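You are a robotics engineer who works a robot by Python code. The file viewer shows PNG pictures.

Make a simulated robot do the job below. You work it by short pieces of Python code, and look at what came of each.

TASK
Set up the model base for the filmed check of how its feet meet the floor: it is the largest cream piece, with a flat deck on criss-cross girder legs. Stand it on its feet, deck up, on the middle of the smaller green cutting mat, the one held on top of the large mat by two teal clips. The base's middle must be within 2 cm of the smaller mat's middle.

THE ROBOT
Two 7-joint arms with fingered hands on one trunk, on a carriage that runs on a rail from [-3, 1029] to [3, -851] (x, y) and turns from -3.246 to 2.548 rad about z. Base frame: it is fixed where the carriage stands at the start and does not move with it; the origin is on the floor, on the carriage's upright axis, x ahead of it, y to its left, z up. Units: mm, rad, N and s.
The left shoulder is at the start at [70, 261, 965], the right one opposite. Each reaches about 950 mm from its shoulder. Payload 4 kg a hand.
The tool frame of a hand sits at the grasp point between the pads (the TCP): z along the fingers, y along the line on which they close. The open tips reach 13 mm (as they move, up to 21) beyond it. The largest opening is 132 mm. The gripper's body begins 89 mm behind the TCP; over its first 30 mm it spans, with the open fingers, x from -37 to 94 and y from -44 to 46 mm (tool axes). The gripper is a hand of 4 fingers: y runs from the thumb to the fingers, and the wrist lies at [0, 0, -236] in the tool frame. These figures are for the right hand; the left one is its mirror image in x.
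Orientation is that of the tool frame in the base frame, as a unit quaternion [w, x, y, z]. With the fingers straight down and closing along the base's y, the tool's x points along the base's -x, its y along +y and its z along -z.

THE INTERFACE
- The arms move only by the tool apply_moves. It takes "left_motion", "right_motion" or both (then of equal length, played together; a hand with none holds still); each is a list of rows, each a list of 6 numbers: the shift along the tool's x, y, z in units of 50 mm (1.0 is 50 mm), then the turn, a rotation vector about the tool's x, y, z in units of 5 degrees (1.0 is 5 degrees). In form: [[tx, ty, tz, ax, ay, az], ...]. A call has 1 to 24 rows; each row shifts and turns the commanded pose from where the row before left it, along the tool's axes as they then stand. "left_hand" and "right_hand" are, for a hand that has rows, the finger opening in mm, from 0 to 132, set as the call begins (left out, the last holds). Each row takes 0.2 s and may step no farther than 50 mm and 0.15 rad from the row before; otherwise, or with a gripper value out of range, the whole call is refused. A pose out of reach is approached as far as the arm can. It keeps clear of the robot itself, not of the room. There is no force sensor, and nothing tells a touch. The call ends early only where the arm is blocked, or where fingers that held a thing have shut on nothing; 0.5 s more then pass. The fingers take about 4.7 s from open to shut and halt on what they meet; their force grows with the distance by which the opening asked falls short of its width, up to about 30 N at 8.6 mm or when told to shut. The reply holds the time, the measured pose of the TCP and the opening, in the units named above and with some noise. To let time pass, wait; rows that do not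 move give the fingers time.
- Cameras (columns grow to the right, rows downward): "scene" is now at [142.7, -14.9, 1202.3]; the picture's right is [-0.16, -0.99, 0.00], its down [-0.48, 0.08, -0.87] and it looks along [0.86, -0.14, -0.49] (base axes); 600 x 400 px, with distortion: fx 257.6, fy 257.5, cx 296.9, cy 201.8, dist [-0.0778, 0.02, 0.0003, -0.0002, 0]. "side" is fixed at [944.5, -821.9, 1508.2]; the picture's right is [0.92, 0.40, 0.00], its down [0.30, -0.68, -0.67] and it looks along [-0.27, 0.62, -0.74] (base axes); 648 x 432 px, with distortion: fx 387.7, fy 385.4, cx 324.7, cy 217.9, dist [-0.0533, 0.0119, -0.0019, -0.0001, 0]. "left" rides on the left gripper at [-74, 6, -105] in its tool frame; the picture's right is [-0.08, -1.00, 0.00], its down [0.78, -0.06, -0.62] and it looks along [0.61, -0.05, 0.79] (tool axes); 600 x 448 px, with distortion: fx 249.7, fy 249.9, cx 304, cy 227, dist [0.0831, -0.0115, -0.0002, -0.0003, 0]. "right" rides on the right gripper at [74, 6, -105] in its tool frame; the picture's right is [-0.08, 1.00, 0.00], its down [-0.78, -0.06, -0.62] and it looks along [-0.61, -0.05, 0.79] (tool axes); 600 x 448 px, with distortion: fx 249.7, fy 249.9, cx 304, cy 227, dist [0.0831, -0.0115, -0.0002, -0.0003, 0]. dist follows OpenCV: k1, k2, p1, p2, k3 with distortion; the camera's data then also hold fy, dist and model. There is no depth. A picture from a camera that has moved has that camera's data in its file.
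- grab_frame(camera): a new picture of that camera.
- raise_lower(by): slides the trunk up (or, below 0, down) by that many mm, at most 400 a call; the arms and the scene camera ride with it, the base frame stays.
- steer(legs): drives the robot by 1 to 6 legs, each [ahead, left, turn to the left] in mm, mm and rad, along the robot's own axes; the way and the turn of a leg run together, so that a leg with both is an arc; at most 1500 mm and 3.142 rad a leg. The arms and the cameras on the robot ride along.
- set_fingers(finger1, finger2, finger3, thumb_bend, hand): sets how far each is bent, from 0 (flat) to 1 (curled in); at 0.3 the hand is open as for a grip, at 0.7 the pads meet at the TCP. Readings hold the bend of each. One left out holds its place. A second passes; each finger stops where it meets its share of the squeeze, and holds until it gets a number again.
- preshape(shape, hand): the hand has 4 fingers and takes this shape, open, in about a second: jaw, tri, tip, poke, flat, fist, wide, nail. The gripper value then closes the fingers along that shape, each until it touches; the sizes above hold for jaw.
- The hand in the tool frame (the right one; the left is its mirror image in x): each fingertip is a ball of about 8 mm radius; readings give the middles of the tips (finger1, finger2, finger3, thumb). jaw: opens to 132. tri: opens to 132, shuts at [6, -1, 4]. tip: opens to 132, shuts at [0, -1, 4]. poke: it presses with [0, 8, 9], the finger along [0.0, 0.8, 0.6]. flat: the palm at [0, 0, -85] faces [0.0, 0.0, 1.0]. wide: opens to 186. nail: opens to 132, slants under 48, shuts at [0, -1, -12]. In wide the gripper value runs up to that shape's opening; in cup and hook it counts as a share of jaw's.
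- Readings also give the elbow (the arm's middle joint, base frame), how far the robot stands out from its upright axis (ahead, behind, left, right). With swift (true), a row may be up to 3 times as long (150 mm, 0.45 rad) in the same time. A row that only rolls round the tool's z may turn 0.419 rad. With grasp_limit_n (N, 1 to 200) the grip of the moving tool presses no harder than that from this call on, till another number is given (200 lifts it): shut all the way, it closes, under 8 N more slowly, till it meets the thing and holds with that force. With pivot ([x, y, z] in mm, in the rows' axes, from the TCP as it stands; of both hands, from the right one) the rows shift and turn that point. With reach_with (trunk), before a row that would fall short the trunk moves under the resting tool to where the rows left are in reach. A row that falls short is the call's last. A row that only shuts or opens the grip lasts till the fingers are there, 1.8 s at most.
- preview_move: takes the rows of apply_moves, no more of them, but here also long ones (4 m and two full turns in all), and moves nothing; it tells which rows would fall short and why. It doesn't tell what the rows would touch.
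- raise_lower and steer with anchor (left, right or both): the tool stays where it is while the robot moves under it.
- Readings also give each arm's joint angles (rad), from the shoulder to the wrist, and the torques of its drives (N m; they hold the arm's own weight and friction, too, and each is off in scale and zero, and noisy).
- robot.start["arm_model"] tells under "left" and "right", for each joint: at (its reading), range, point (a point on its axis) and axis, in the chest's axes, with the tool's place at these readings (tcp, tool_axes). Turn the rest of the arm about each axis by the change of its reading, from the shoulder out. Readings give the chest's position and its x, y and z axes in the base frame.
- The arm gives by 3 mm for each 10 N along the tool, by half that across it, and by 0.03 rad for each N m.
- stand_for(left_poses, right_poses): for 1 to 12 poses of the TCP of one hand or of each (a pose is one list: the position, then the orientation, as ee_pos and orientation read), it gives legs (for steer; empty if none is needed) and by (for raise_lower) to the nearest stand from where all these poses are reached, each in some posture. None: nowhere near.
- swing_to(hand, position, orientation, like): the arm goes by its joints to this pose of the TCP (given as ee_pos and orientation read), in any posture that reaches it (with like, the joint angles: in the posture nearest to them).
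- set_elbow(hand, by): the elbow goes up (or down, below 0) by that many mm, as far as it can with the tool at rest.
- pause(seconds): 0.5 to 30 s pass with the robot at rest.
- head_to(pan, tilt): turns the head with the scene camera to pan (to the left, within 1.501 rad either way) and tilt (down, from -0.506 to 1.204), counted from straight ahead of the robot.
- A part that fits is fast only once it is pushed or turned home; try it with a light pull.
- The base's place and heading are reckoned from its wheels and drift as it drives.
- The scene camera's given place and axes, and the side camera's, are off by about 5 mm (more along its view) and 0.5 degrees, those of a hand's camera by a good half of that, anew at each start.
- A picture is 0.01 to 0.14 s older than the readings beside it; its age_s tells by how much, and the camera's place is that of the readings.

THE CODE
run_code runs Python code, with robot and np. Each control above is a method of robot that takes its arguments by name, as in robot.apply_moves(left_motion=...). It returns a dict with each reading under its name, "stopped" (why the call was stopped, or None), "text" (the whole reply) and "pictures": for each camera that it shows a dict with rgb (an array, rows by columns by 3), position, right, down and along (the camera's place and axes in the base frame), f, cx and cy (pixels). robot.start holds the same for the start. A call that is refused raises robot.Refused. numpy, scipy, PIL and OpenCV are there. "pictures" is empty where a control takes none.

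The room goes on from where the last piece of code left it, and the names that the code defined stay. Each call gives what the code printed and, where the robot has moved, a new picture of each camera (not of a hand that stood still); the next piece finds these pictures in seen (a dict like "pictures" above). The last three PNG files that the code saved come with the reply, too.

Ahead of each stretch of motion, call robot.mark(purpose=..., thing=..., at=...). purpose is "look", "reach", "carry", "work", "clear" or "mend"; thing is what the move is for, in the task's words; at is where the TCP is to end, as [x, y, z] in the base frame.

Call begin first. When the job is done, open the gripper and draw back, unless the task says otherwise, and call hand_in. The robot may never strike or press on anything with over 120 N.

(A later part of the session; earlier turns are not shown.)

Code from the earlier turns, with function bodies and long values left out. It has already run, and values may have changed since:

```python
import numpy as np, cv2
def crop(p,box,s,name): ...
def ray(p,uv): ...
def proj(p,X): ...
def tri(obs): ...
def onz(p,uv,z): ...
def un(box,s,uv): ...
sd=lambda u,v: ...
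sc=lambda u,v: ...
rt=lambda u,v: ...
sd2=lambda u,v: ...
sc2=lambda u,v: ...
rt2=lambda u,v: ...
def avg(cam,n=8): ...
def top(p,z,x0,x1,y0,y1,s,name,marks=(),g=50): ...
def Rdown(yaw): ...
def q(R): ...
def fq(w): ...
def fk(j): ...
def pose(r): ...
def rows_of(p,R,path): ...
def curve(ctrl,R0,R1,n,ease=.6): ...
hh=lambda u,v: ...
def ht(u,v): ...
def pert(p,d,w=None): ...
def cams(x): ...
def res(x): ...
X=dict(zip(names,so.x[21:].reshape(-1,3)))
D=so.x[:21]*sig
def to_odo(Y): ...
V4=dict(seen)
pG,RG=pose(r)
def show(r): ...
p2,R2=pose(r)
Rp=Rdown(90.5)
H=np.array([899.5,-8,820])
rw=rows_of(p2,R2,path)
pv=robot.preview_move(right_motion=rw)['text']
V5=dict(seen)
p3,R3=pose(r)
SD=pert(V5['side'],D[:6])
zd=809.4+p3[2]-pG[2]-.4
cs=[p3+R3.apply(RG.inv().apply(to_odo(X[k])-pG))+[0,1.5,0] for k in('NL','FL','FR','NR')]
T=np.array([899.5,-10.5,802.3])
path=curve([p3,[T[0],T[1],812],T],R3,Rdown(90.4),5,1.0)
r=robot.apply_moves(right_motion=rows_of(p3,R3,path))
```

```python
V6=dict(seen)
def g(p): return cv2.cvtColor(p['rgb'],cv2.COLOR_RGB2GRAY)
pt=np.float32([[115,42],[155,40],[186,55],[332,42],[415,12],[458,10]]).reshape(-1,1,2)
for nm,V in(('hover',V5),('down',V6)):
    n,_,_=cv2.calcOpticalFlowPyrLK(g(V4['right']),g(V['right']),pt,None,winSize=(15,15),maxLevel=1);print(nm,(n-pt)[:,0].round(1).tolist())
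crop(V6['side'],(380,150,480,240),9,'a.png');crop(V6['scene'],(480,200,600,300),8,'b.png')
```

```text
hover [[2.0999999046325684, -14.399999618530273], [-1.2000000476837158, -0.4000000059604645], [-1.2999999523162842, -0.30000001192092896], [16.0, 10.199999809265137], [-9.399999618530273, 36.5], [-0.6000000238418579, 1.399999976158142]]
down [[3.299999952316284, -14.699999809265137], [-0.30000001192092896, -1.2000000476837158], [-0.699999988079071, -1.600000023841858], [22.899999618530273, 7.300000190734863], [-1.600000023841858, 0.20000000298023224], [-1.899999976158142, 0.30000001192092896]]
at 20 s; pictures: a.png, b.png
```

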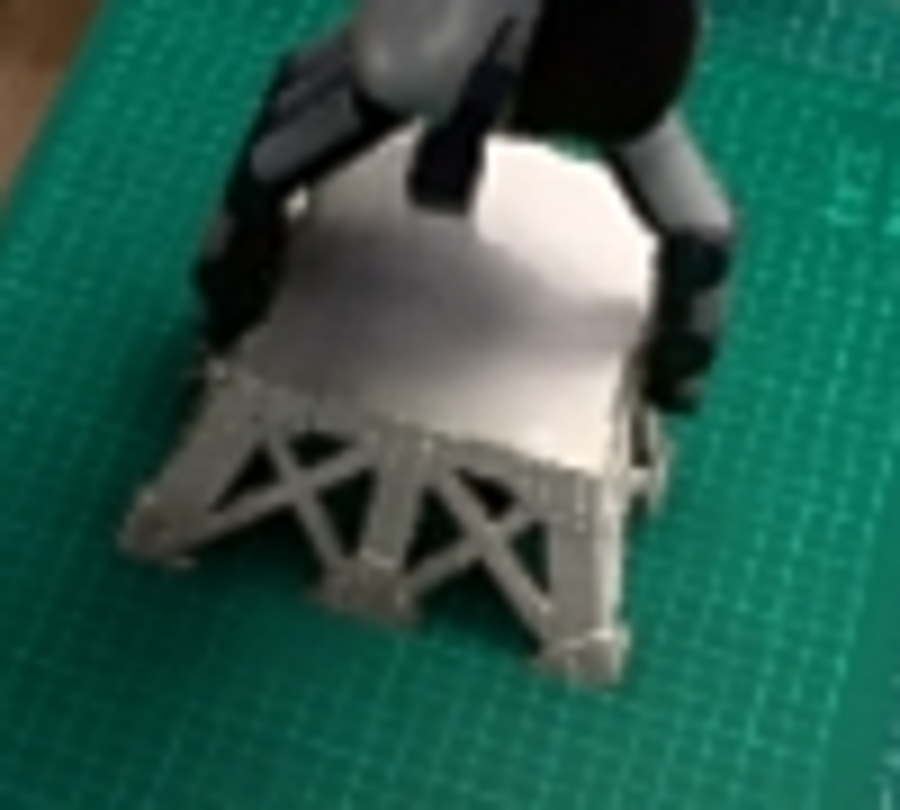

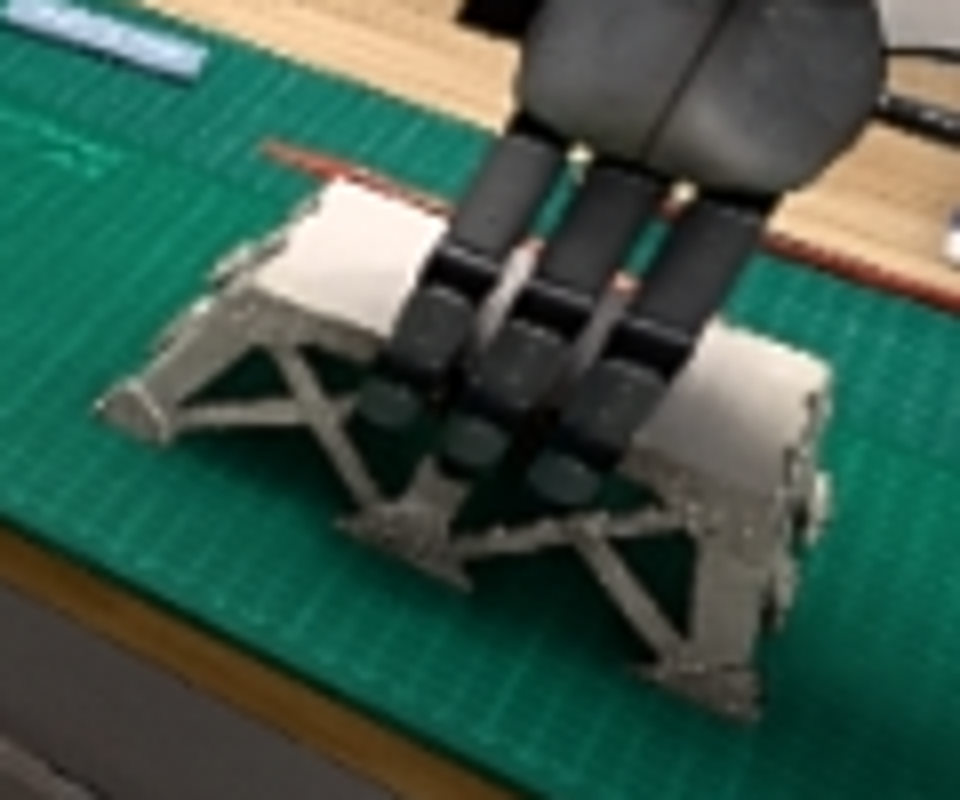

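```python
p4,R4=pose(r);E=np.array([740,-30,960])
path=curve([p4,p4+[0,0,80],p4+[0,0,140],E],R4,R4,10,.8)
rw=rows_of(p4,R4,path);print([a[0].round().tolist() for a in path])
pv=robot.preview_move(right_motion=rw)['text'];print(pv)
if pv.startswith('every row'):
    robot.mark(purpose="clear",thing="model base",at=E.tolist())
    r=robot.apply_moves(right_motion=[[0]*6],right_hand=132);show(r)
    if r['right_opening']>127:
        r=robot.apply_moves(right_motion=rw);show(r)
```

```text
[[899.0, -9.0, 815.0], [899.0, -9.0, 836.0], [896.0, -10.0, 864.0], [885.0, -11.0, 896.0], [862.0, -14.0, 923.0], [831.0, -18.0, 940.0], [799.0, -22.0, 950.0], [772.0, -26.0, 956.0], [751.0, -29.0, 959.0], [740.0, -30.0, 960.0]]
every row is in reach
right fingertips at the last pose, as now bent (base frame): [[678.0, -55.0, 954.0], [677.0, -32.0, 954.0], [678.0, -9.0, 954.0], [807.0, -31.0, 955.0]]
None [899.1, -9.4, 803.4] [0.002, 0.711, -0.704, 0.002] 131.0 [[22.9, 74.4, 4.4], [0.2, 73.4, 5.0], [-23.1, 73.3, 5.6], [-0.2, -76.2, 3.5]] [16.49, 13.95, 5.61, -5.68, 1.02, 0.1, 0.04] [-0.892, 2.098, 0.293, 0.7, -0.857, 1.435, 0.466]
None [739.7, -31.1, 958.5] [0.0, 0.708, -0.706, 0.002] 130.9 [[22.9, 74.4, 4.4], [0.2, 73.4, 5.0], [-23.1, 73.3, 5.6], [-0.2, -76.2, 3.5]] [10.46, 19.52, 9.08, -3.9, 1.1, 0.16, 0.01] [-0.08, 2.03, 0.15, 1.347, -1.138, 1.723, 0.946]
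at 23 s; pictures: scene, right, side
```

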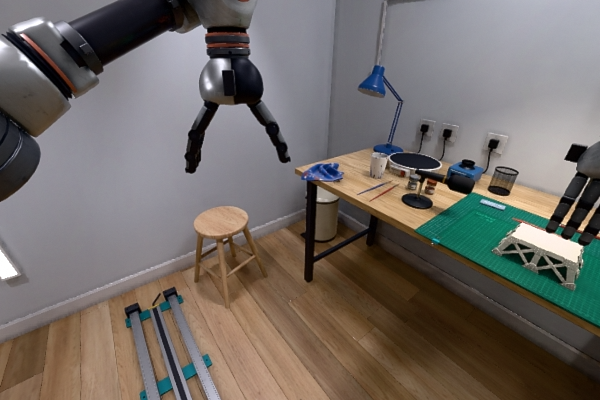

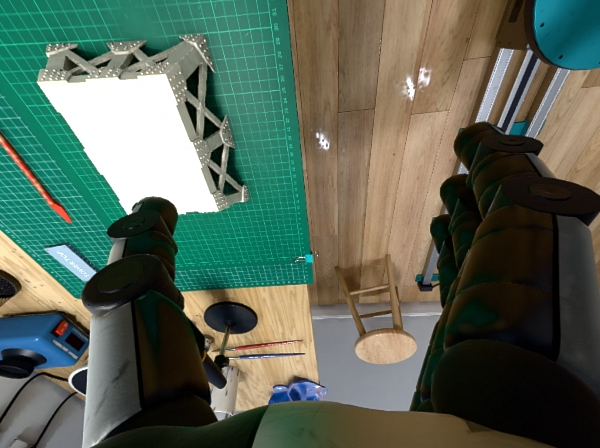

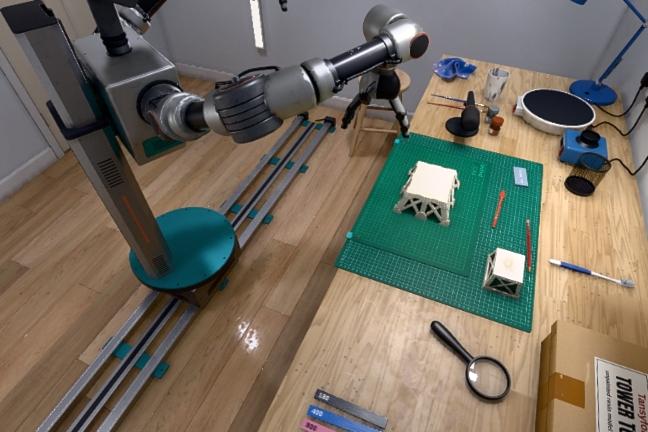

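```python
V7=dict(seen)
top(pert(V7['side'],D[:6]),754.5,700,1100,-280,280,2,'a.png',marks=[(900,-9)])
top(pert(V7['side'],D[:6]),814.7,700,1100,-280,280,2,'b.png',marks=[(900,-9)])
top(pert(V7['right'],D[12:18]),754.5,700,1100,-280,280,2,'c.png',marks=[(900,-9)])
```

```text
at 23 s; pictures: a.png, b.png, c.png
```

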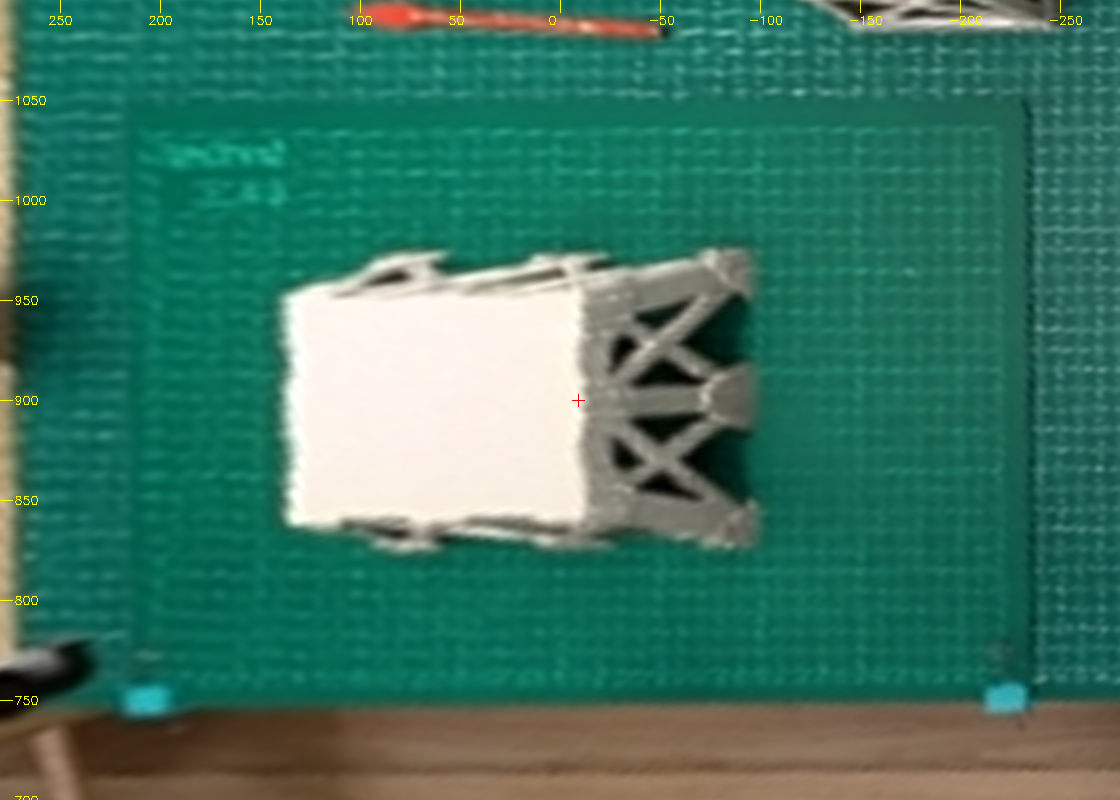

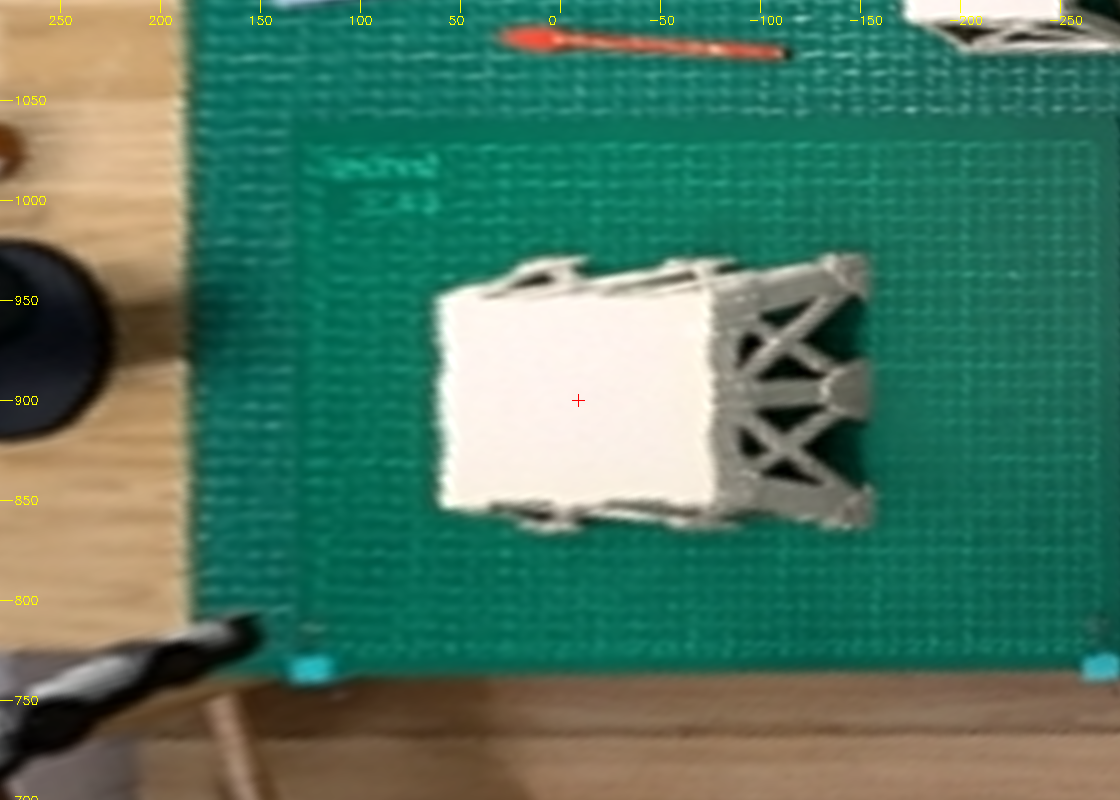

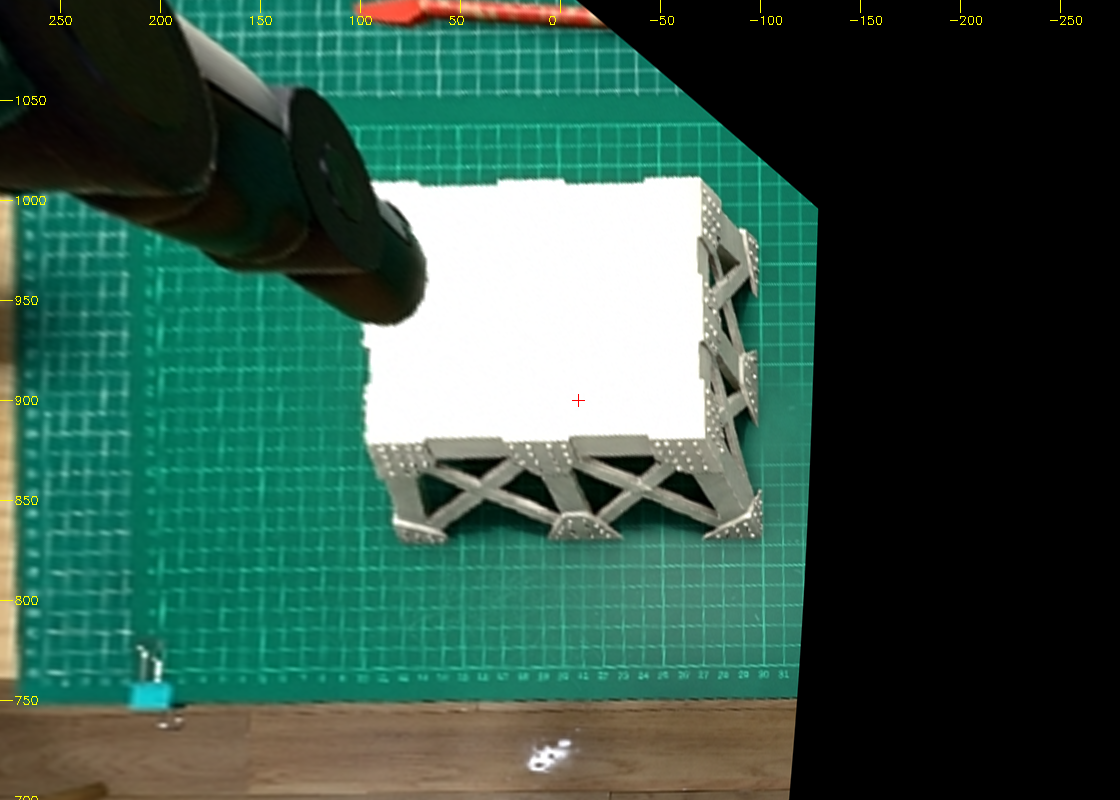

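Request:
hand_in()

```text
Handed in.
```

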